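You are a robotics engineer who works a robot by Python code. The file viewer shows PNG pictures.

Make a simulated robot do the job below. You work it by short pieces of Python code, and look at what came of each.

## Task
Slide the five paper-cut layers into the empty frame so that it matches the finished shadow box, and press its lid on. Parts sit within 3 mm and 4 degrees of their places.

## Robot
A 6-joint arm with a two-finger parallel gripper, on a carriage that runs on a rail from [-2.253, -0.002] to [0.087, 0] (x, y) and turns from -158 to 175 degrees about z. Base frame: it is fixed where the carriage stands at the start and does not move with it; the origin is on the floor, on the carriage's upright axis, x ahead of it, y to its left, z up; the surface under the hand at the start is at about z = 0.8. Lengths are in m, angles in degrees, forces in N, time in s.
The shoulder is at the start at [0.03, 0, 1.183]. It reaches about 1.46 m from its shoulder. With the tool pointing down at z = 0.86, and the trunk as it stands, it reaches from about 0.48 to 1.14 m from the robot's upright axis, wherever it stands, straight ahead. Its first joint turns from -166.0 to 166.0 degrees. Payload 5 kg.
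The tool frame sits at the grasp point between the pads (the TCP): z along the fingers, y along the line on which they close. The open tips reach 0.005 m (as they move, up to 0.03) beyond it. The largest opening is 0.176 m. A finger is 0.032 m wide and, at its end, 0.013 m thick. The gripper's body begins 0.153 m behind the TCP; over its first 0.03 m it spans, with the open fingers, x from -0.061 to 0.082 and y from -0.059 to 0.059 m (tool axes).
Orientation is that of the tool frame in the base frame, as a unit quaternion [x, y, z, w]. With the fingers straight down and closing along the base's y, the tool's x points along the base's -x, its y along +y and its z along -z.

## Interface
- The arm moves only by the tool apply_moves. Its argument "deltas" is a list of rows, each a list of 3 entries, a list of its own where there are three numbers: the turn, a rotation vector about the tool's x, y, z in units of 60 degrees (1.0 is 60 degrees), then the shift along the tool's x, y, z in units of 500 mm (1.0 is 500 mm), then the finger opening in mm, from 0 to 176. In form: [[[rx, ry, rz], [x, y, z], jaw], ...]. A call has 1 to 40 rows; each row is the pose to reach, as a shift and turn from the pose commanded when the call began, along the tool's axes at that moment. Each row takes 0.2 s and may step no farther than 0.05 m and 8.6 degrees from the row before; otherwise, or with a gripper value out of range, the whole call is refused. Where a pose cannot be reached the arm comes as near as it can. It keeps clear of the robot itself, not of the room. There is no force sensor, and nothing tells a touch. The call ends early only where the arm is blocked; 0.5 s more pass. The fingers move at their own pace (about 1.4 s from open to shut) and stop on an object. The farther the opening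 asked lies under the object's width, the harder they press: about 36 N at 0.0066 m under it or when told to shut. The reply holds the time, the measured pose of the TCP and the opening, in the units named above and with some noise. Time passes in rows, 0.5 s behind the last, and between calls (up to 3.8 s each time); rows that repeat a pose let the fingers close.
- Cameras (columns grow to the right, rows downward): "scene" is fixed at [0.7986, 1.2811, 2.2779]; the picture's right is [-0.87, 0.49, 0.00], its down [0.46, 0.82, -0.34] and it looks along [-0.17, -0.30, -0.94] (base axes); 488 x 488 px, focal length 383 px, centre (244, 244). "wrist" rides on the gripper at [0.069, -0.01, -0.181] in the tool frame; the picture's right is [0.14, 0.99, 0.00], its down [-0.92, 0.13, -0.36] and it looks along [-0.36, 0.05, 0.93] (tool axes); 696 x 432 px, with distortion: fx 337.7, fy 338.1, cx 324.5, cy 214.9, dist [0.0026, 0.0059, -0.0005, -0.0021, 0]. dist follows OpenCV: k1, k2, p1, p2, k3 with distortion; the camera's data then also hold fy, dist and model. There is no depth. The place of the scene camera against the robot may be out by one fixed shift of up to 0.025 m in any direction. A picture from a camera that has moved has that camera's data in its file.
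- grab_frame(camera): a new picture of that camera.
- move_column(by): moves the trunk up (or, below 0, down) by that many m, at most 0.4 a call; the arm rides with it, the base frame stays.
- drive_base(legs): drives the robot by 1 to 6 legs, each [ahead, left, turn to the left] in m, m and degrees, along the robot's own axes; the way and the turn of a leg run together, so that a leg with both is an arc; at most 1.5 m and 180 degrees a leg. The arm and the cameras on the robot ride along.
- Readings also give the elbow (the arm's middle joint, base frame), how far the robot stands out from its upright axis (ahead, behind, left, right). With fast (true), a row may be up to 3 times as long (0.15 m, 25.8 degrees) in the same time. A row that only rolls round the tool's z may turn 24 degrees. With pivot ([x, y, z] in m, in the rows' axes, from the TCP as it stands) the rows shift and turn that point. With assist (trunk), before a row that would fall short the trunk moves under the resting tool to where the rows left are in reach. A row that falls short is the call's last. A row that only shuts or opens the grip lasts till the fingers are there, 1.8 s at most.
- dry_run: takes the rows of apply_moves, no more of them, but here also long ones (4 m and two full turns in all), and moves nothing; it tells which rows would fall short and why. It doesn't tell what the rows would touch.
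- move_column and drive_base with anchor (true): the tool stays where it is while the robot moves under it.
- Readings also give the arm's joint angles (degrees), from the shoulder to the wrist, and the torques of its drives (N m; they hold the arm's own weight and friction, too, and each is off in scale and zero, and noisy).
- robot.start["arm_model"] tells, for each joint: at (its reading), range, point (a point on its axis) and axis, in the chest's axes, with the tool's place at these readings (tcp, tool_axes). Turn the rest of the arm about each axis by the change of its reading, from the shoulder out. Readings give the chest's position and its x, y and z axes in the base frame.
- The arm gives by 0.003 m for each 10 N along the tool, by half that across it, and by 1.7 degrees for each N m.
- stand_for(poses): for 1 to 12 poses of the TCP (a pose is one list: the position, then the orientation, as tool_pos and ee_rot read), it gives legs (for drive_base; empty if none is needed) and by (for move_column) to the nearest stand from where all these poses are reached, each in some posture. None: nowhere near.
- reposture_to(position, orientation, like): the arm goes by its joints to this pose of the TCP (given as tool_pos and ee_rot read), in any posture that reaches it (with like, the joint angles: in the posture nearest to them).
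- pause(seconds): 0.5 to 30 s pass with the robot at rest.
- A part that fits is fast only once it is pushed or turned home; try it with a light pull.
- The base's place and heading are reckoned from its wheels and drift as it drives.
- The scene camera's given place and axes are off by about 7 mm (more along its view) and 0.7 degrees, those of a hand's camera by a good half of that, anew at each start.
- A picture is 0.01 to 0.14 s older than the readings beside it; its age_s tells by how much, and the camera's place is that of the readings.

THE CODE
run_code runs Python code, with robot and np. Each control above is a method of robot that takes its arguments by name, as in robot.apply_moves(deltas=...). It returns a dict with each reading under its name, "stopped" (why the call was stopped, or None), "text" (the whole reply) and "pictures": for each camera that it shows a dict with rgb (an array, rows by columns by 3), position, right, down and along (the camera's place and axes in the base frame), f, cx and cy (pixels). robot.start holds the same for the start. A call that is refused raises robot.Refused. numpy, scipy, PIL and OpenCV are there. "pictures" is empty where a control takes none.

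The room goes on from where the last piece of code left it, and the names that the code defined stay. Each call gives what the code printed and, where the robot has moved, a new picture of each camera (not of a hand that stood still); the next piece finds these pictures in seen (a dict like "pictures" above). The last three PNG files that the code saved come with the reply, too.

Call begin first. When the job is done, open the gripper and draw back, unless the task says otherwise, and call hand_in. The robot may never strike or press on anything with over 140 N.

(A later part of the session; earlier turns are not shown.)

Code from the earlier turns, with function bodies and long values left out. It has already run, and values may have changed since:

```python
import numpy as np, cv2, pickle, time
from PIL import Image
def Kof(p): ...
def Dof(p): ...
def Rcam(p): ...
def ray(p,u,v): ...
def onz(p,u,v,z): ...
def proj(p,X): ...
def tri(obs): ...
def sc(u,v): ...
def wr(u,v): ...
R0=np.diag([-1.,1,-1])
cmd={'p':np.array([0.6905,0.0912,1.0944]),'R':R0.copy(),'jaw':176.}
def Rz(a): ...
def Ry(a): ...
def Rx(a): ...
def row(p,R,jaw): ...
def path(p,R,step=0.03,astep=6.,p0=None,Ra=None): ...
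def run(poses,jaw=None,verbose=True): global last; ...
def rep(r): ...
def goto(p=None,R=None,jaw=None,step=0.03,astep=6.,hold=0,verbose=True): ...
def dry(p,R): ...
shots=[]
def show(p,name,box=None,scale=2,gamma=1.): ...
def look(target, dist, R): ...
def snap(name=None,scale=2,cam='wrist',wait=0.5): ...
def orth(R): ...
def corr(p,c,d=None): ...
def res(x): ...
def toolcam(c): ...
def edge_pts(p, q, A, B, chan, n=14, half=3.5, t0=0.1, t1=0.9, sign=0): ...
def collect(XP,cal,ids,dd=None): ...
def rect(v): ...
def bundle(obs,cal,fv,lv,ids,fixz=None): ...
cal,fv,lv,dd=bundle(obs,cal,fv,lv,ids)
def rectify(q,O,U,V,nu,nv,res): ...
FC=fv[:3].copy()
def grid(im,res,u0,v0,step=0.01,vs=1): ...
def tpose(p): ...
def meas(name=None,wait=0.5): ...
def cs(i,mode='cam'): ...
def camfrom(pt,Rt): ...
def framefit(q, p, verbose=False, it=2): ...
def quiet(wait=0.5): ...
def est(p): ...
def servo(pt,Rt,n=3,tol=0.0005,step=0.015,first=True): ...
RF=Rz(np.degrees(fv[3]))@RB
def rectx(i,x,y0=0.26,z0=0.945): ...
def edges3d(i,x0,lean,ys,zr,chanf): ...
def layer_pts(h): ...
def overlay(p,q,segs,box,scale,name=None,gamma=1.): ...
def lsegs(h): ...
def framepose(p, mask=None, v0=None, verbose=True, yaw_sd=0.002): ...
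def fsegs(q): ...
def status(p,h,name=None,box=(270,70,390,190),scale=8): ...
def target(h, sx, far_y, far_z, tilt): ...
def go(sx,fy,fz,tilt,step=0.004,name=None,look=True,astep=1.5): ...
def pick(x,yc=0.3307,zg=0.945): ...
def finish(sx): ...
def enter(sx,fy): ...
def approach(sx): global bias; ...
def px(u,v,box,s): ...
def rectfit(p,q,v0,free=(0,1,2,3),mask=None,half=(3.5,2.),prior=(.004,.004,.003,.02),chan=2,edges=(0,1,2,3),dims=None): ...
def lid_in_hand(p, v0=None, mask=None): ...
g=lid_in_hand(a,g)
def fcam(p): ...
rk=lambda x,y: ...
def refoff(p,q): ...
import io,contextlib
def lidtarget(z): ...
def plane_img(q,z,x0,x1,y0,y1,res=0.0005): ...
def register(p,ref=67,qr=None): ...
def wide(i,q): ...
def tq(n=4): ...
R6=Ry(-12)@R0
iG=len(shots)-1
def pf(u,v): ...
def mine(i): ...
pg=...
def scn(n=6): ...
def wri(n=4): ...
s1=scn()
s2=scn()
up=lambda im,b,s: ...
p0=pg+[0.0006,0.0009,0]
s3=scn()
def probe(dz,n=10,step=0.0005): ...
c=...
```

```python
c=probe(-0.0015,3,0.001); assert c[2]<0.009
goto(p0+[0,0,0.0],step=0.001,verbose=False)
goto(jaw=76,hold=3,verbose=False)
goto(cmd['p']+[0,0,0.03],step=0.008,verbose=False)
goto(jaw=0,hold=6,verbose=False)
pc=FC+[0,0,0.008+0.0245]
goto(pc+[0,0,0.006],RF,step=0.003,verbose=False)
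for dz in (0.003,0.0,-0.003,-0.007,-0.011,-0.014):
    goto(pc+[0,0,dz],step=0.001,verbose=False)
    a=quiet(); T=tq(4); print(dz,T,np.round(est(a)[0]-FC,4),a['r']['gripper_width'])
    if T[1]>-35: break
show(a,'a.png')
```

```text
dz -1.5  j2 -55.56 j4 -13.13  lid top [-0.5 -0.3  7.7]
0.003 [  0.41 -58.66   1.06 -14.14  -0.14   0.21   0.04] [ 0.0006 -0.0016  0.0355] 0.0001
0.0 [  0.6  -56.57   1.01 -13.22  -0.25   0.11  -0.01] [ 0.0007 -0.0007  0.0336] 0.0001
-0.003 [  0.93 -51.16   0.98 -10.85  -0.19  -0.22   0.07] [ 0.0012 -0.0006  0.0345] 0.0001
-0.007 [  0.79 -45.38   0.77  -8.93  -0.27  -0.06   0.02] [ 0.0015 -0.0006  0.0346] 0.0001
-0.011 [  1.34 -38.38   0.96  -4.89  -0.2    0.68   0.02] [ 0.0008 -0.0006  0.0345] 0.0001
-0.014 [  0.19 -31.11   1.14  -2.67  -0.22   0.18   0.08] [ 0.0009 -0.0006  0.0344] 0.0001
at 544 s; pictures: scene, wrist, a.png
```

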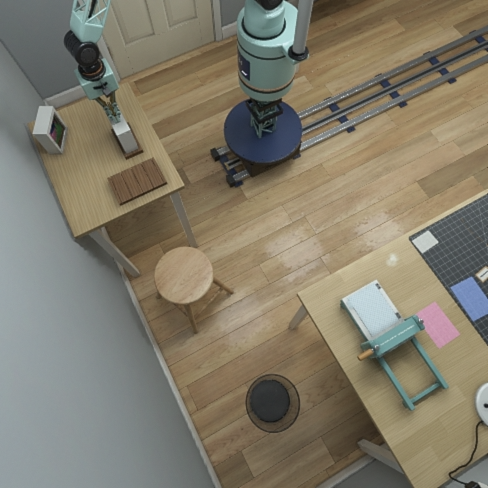

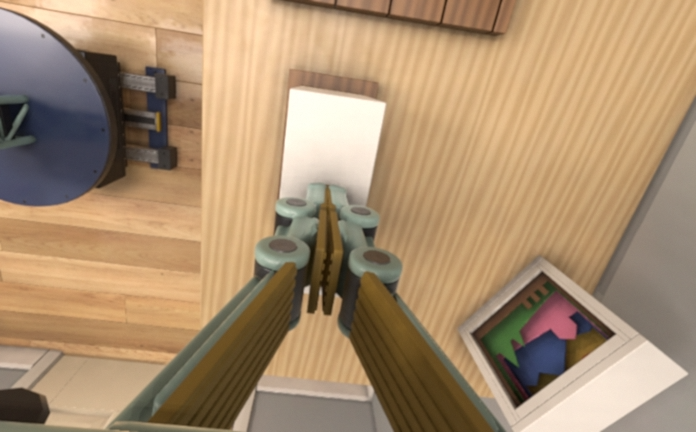

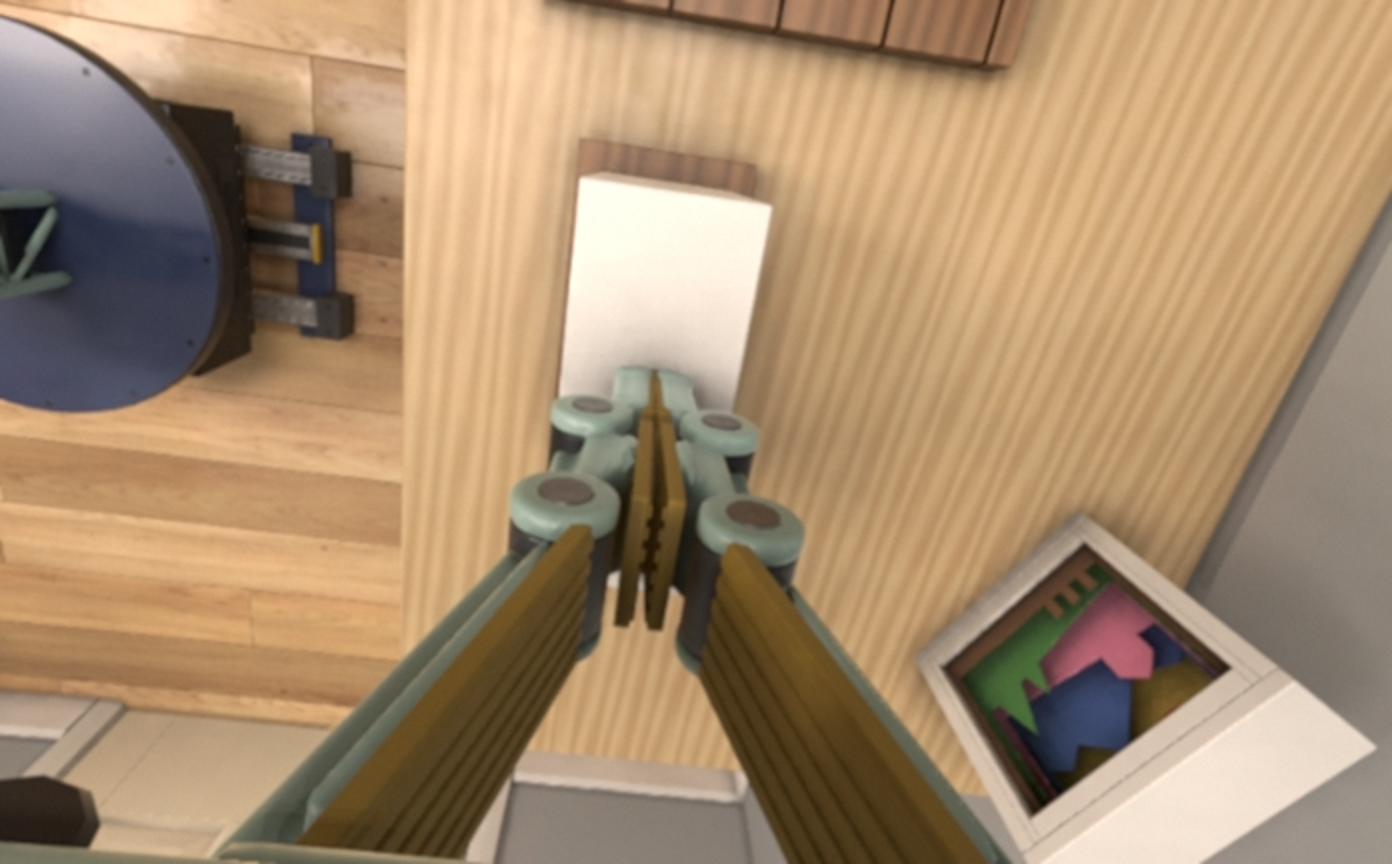

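```python
goto(pc+[0,0,0.015],step=0.004,verbose=False)
goto(jaw=76,hold=5,verbose=False)
p0=pg+[0.0004,0.0007,0.002]
goto(p0,RF,step=0.003,verbose=False)
a=quiet(); g3=lid_in_hand(a,g+[0,0,-0.002,0,0,0]); register(a)
if abs(g3[0]+0.0003)>0.0007:
    p0=p0+[0.7*(g3[0]+0.0003),0,0]; goto(p0,step=0.002,hold=1,verbose=False); a=quiet(); g3=lid_in_hand(a,g3)
goto(jaw=62,hold=1,verbose=False); goto(jaw=53,hold=4,verbose=False)
a=quiet(); g3=lid_in_hand(a,g3); lid_off=g3[:3].copy(); print(a['r']['gripper_width'])
c0=probe(0,6)
for dz in (0.001,0.002,0.003):
    c=probe(dz,8,0.001)
    if c[2]>c0[2]+0.0012: break
lid_in_hand(shots[-1],g3)
```

```text
rectfit [ 0.0004  0.0001 -0.0204] yaw 0.08 n [30 30 30 30] rms 0.34
  reg corr [-0.56 -0.16 -0.65 -0.39] TCP [-0.3 -0.4 28.5] rot [ 0.17  0.09 -0.05] lid top centre [-0.8 -0.2  9.2]
  rectfit [-0.0004  0.0001 -0.0204] yaw 0.02 n [30 30 29 29] rms 0.37
0.058
dz 0.0  j2 -59.66 j4 -13.63  lid top [-0.6 -0.3  8.2]
dz 1.0  j2 -61.42 j4 -15.20  lid top [-0.6 -0.3  8.2]
dz 2.0  j2 -61.25 j4 -15.04  lid top [-0.6 -0.3  9.2]
dz 3.0  j2 -60.84 j4 -14.92  lid top [-0.6 -0.4 10.2]
  rectfit [-0.0004  0.0001 -0.0204] yaw -0.0 n [30 30 29 29] rms 0.37
at 573 s; pictures: scene, wrist
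```

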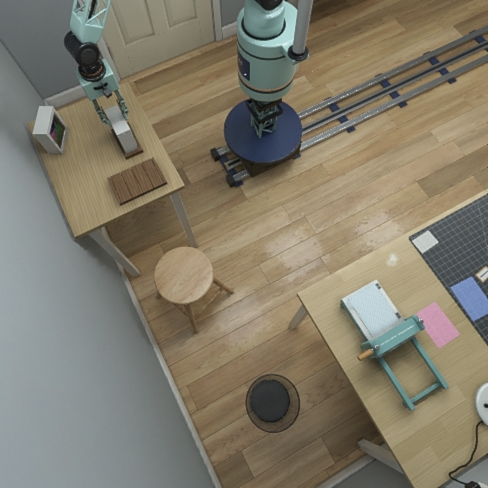

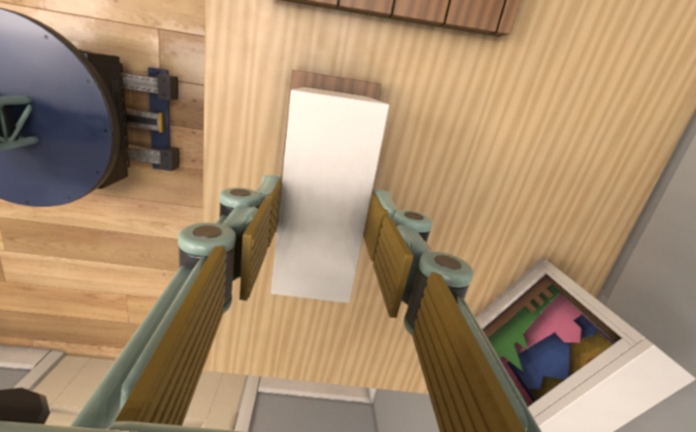

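```python
c=probe(0.006,10,0.001)
s4=scn()
Image.fromarray(np.hstack([up(s,(98,100,153,165),10) for s in(s3,s4,s2)])).save('a.png')
```

```text
dz 6.0  j2 -61.29 j4 -15.08  lid top [-0.5 -0.2 13.2]
at 579 s; pictures: scene, wrist, a.png
```

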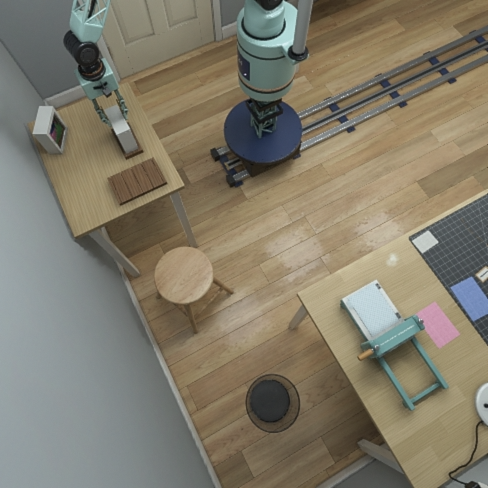

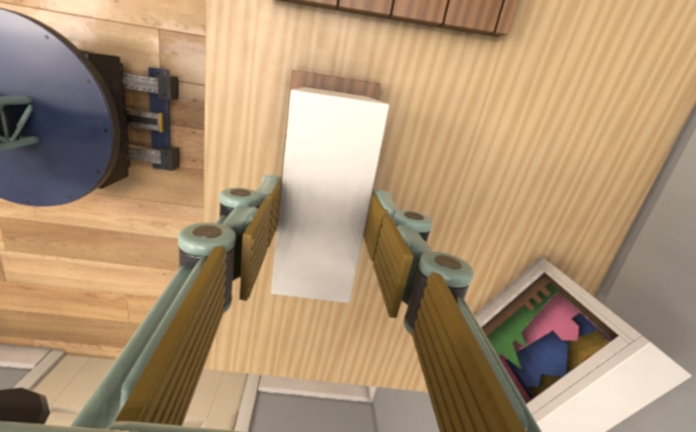

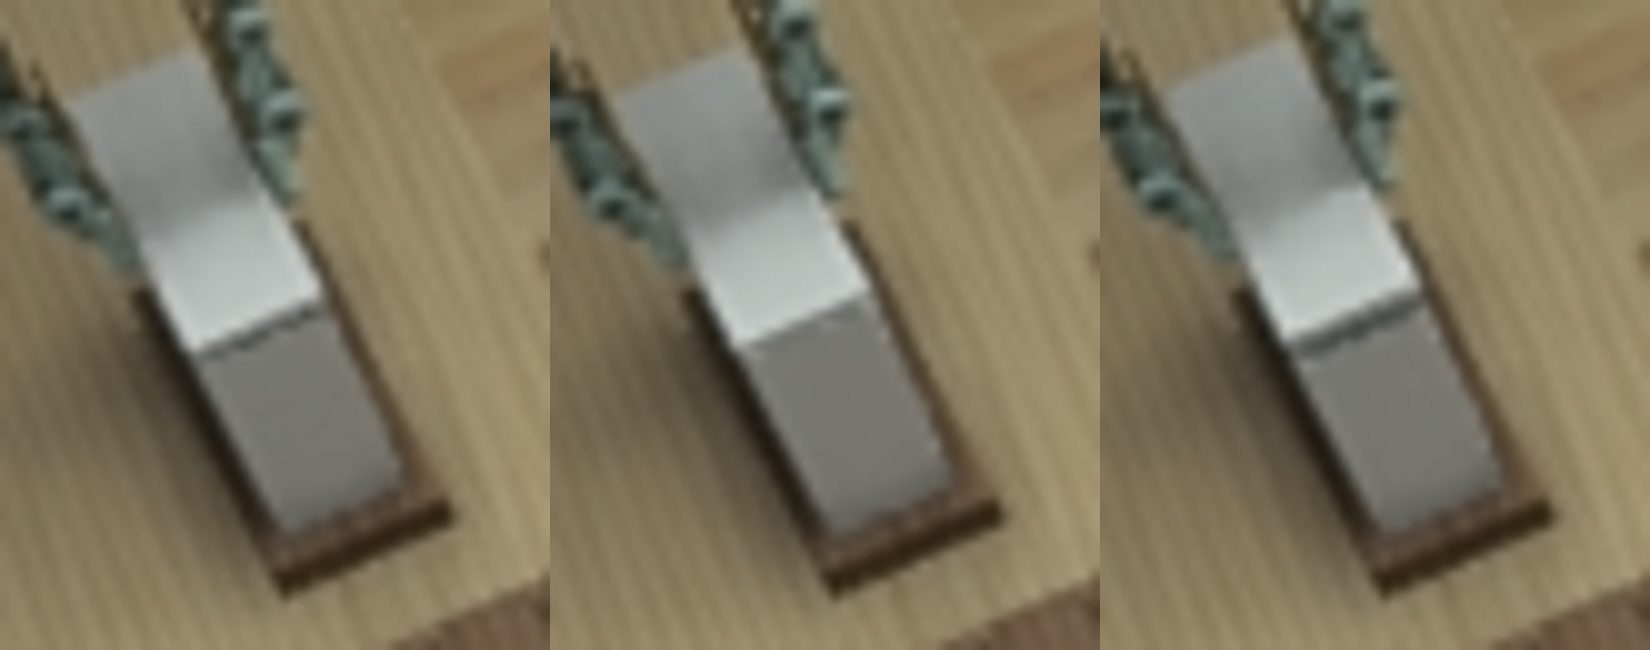

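```python
probe(0.002,2,0.001); probe(-0.0015,4,0.001)
goto(p0,step=0.001,verbose=False)
goto(jaw=80,hold=4,verbose=False)
goto(cmd['p']+[0,0,0.04],step=0.008,verbose=False)
a=meas(); v=rectfit(a,camfrom(*est(a)),np.r_[fv[:2],fv[2]+0.008,fv[3:]]); print((v[:3]-FC)*1000)
goto([0.70,0.125,1.06],R0,jaw=176,verbose=False)
goto([0.64,0.125,0.98],R6,step=0.02,verbose=False)
a=meas(); iH=len(shots)-1
im=np.hstack([mine(iG),mine(iH)]); Image.fromarray(im).save('a.png')
b=dict(a);b['rgb']=a['rgb'][::-1,::-1]
show(b,'b.png',box=(270,20,500,240),scale=5)
```

```text
dz 2.0  j2 -61.30 j4 -14.79  lid top [-0.3 -0.4  9.3]
dz -1.5  j2 -55.60 j4 -11.88  lid top [-0.8 -0.3  8.1]
shot 163 t 590.1 pos [0.7857, 0.1199, 1.0128] err mm [-0.2 -1.4 -1.7] deg [ 0.16  0.   -0.14] w 0.08 q [-9.0, 36.9, 0.0, 102.7, 0.3, 40.4, 98.8]
   cam-based [0.7858 0.1204 1.0123] err [-0.1 -0.8 -2.2] [ 0.23  0.06 -0.15]
  rectfit [0.7864 0.1203 0.9526] yaw 0.1 n [30 30 30 30] rms 0.22
[-0.3377 -0.7449  7.3264]
shot 164 t 595.8 pos [0.64, 0.1261, 0.9782] err mm [ 0.   1.1 -1.8] deg [-0.13 -0.06  0.1 ] w 0.1758 q [-13.1, 28.7, 0.0, 131.2, -18.6, 8.7, 31.0]
   cam-based [0.6416 0.1245 0.9794] err [ 1.6 -0.5 -0.6] [-0.14 -0.16  0.13]
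at 596 s; pictures: scene, wrist, a.png, b.png
```

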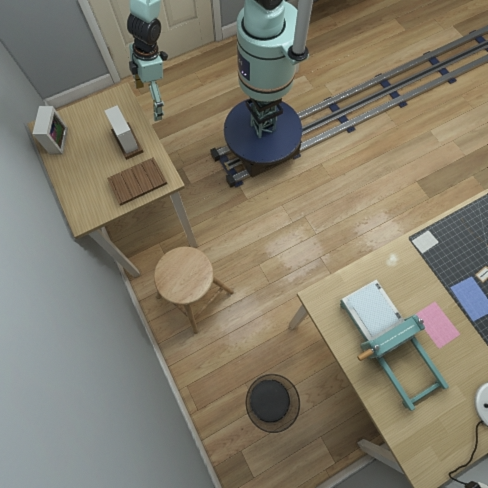

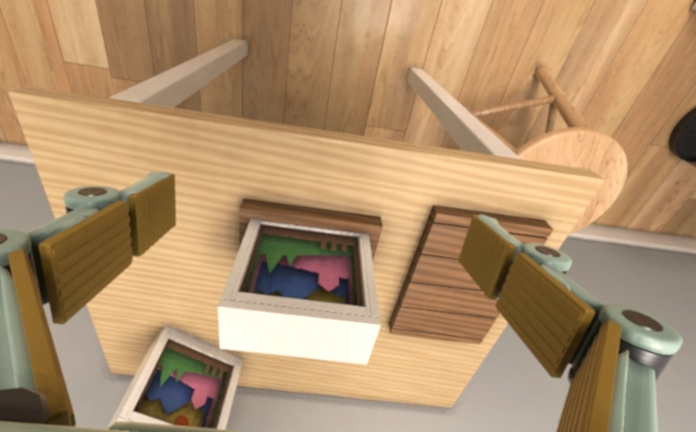

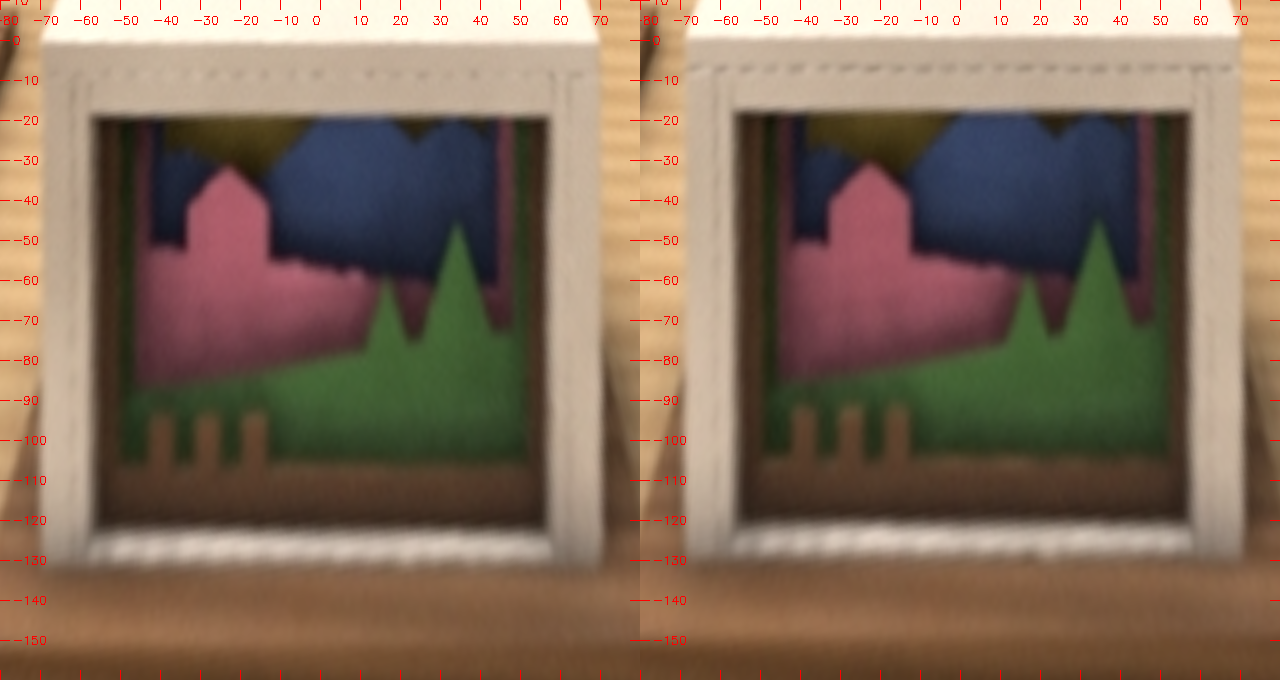

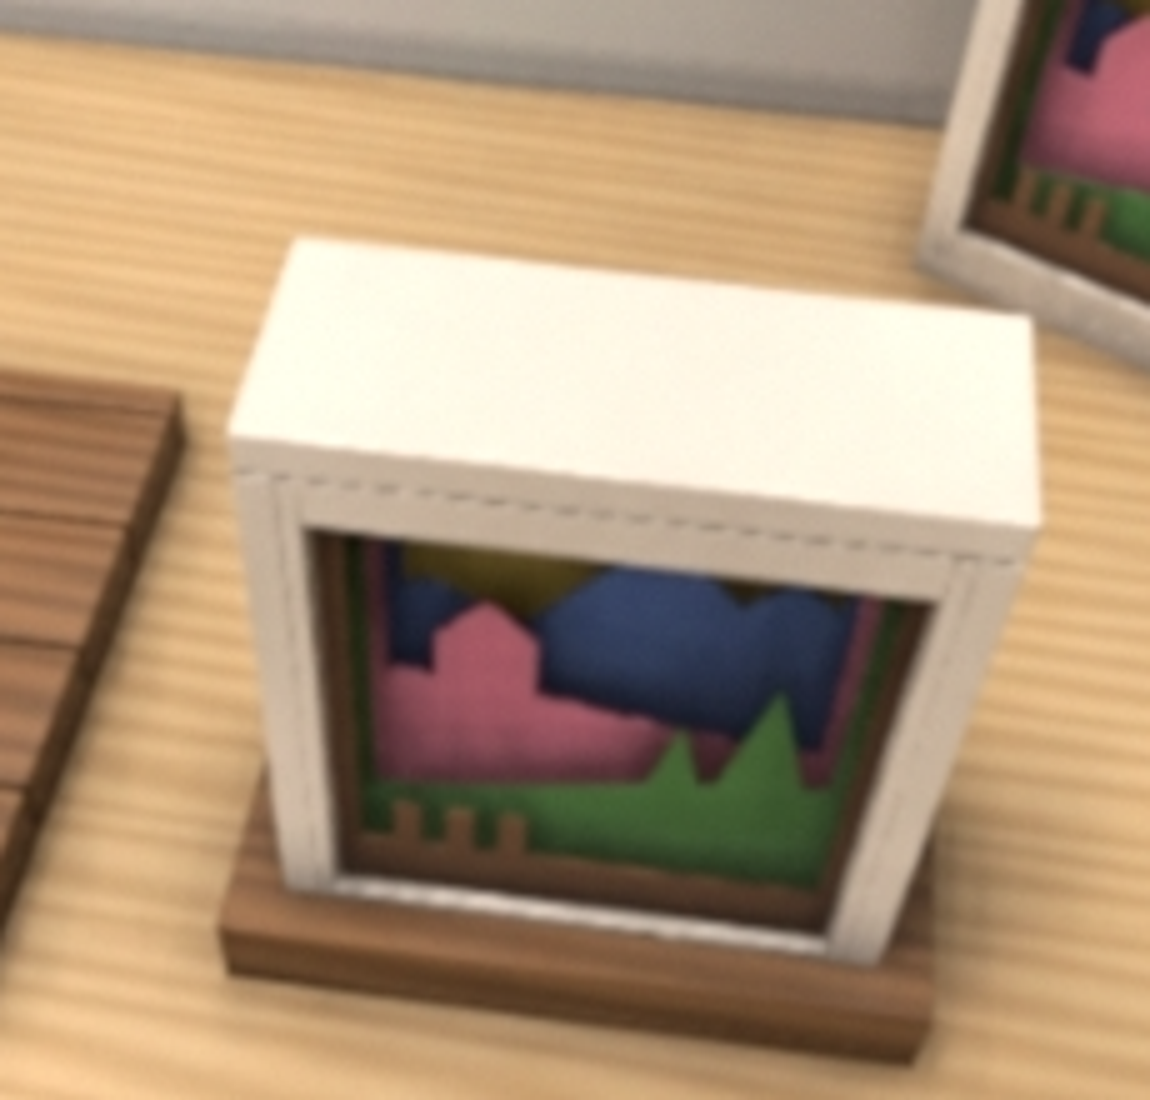

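```python
goto([0.66,0.11,1.12],R0,jaw=176,step=0.02)
```

```text
t 597.8 pos [0.6615, 0.11, 1.1196] err mm [ 1.5  0.  -0.4] deg [ 0.11 -0.23  0.23] w 0.1758 q [-9.9, 22.2, 0.0, 115.1, 0.1, 42.4, 9.7]
at 598 s; pictures: scene, wrist
```

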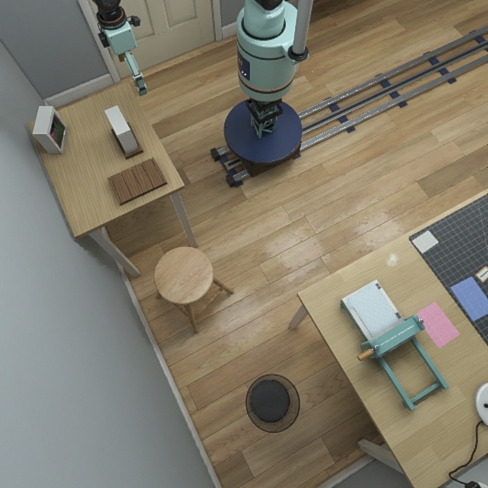

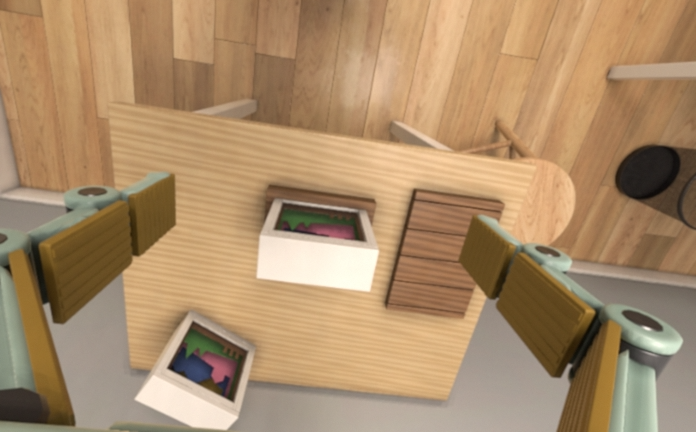

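Request:
hand_in()

```text
Handed in.
```

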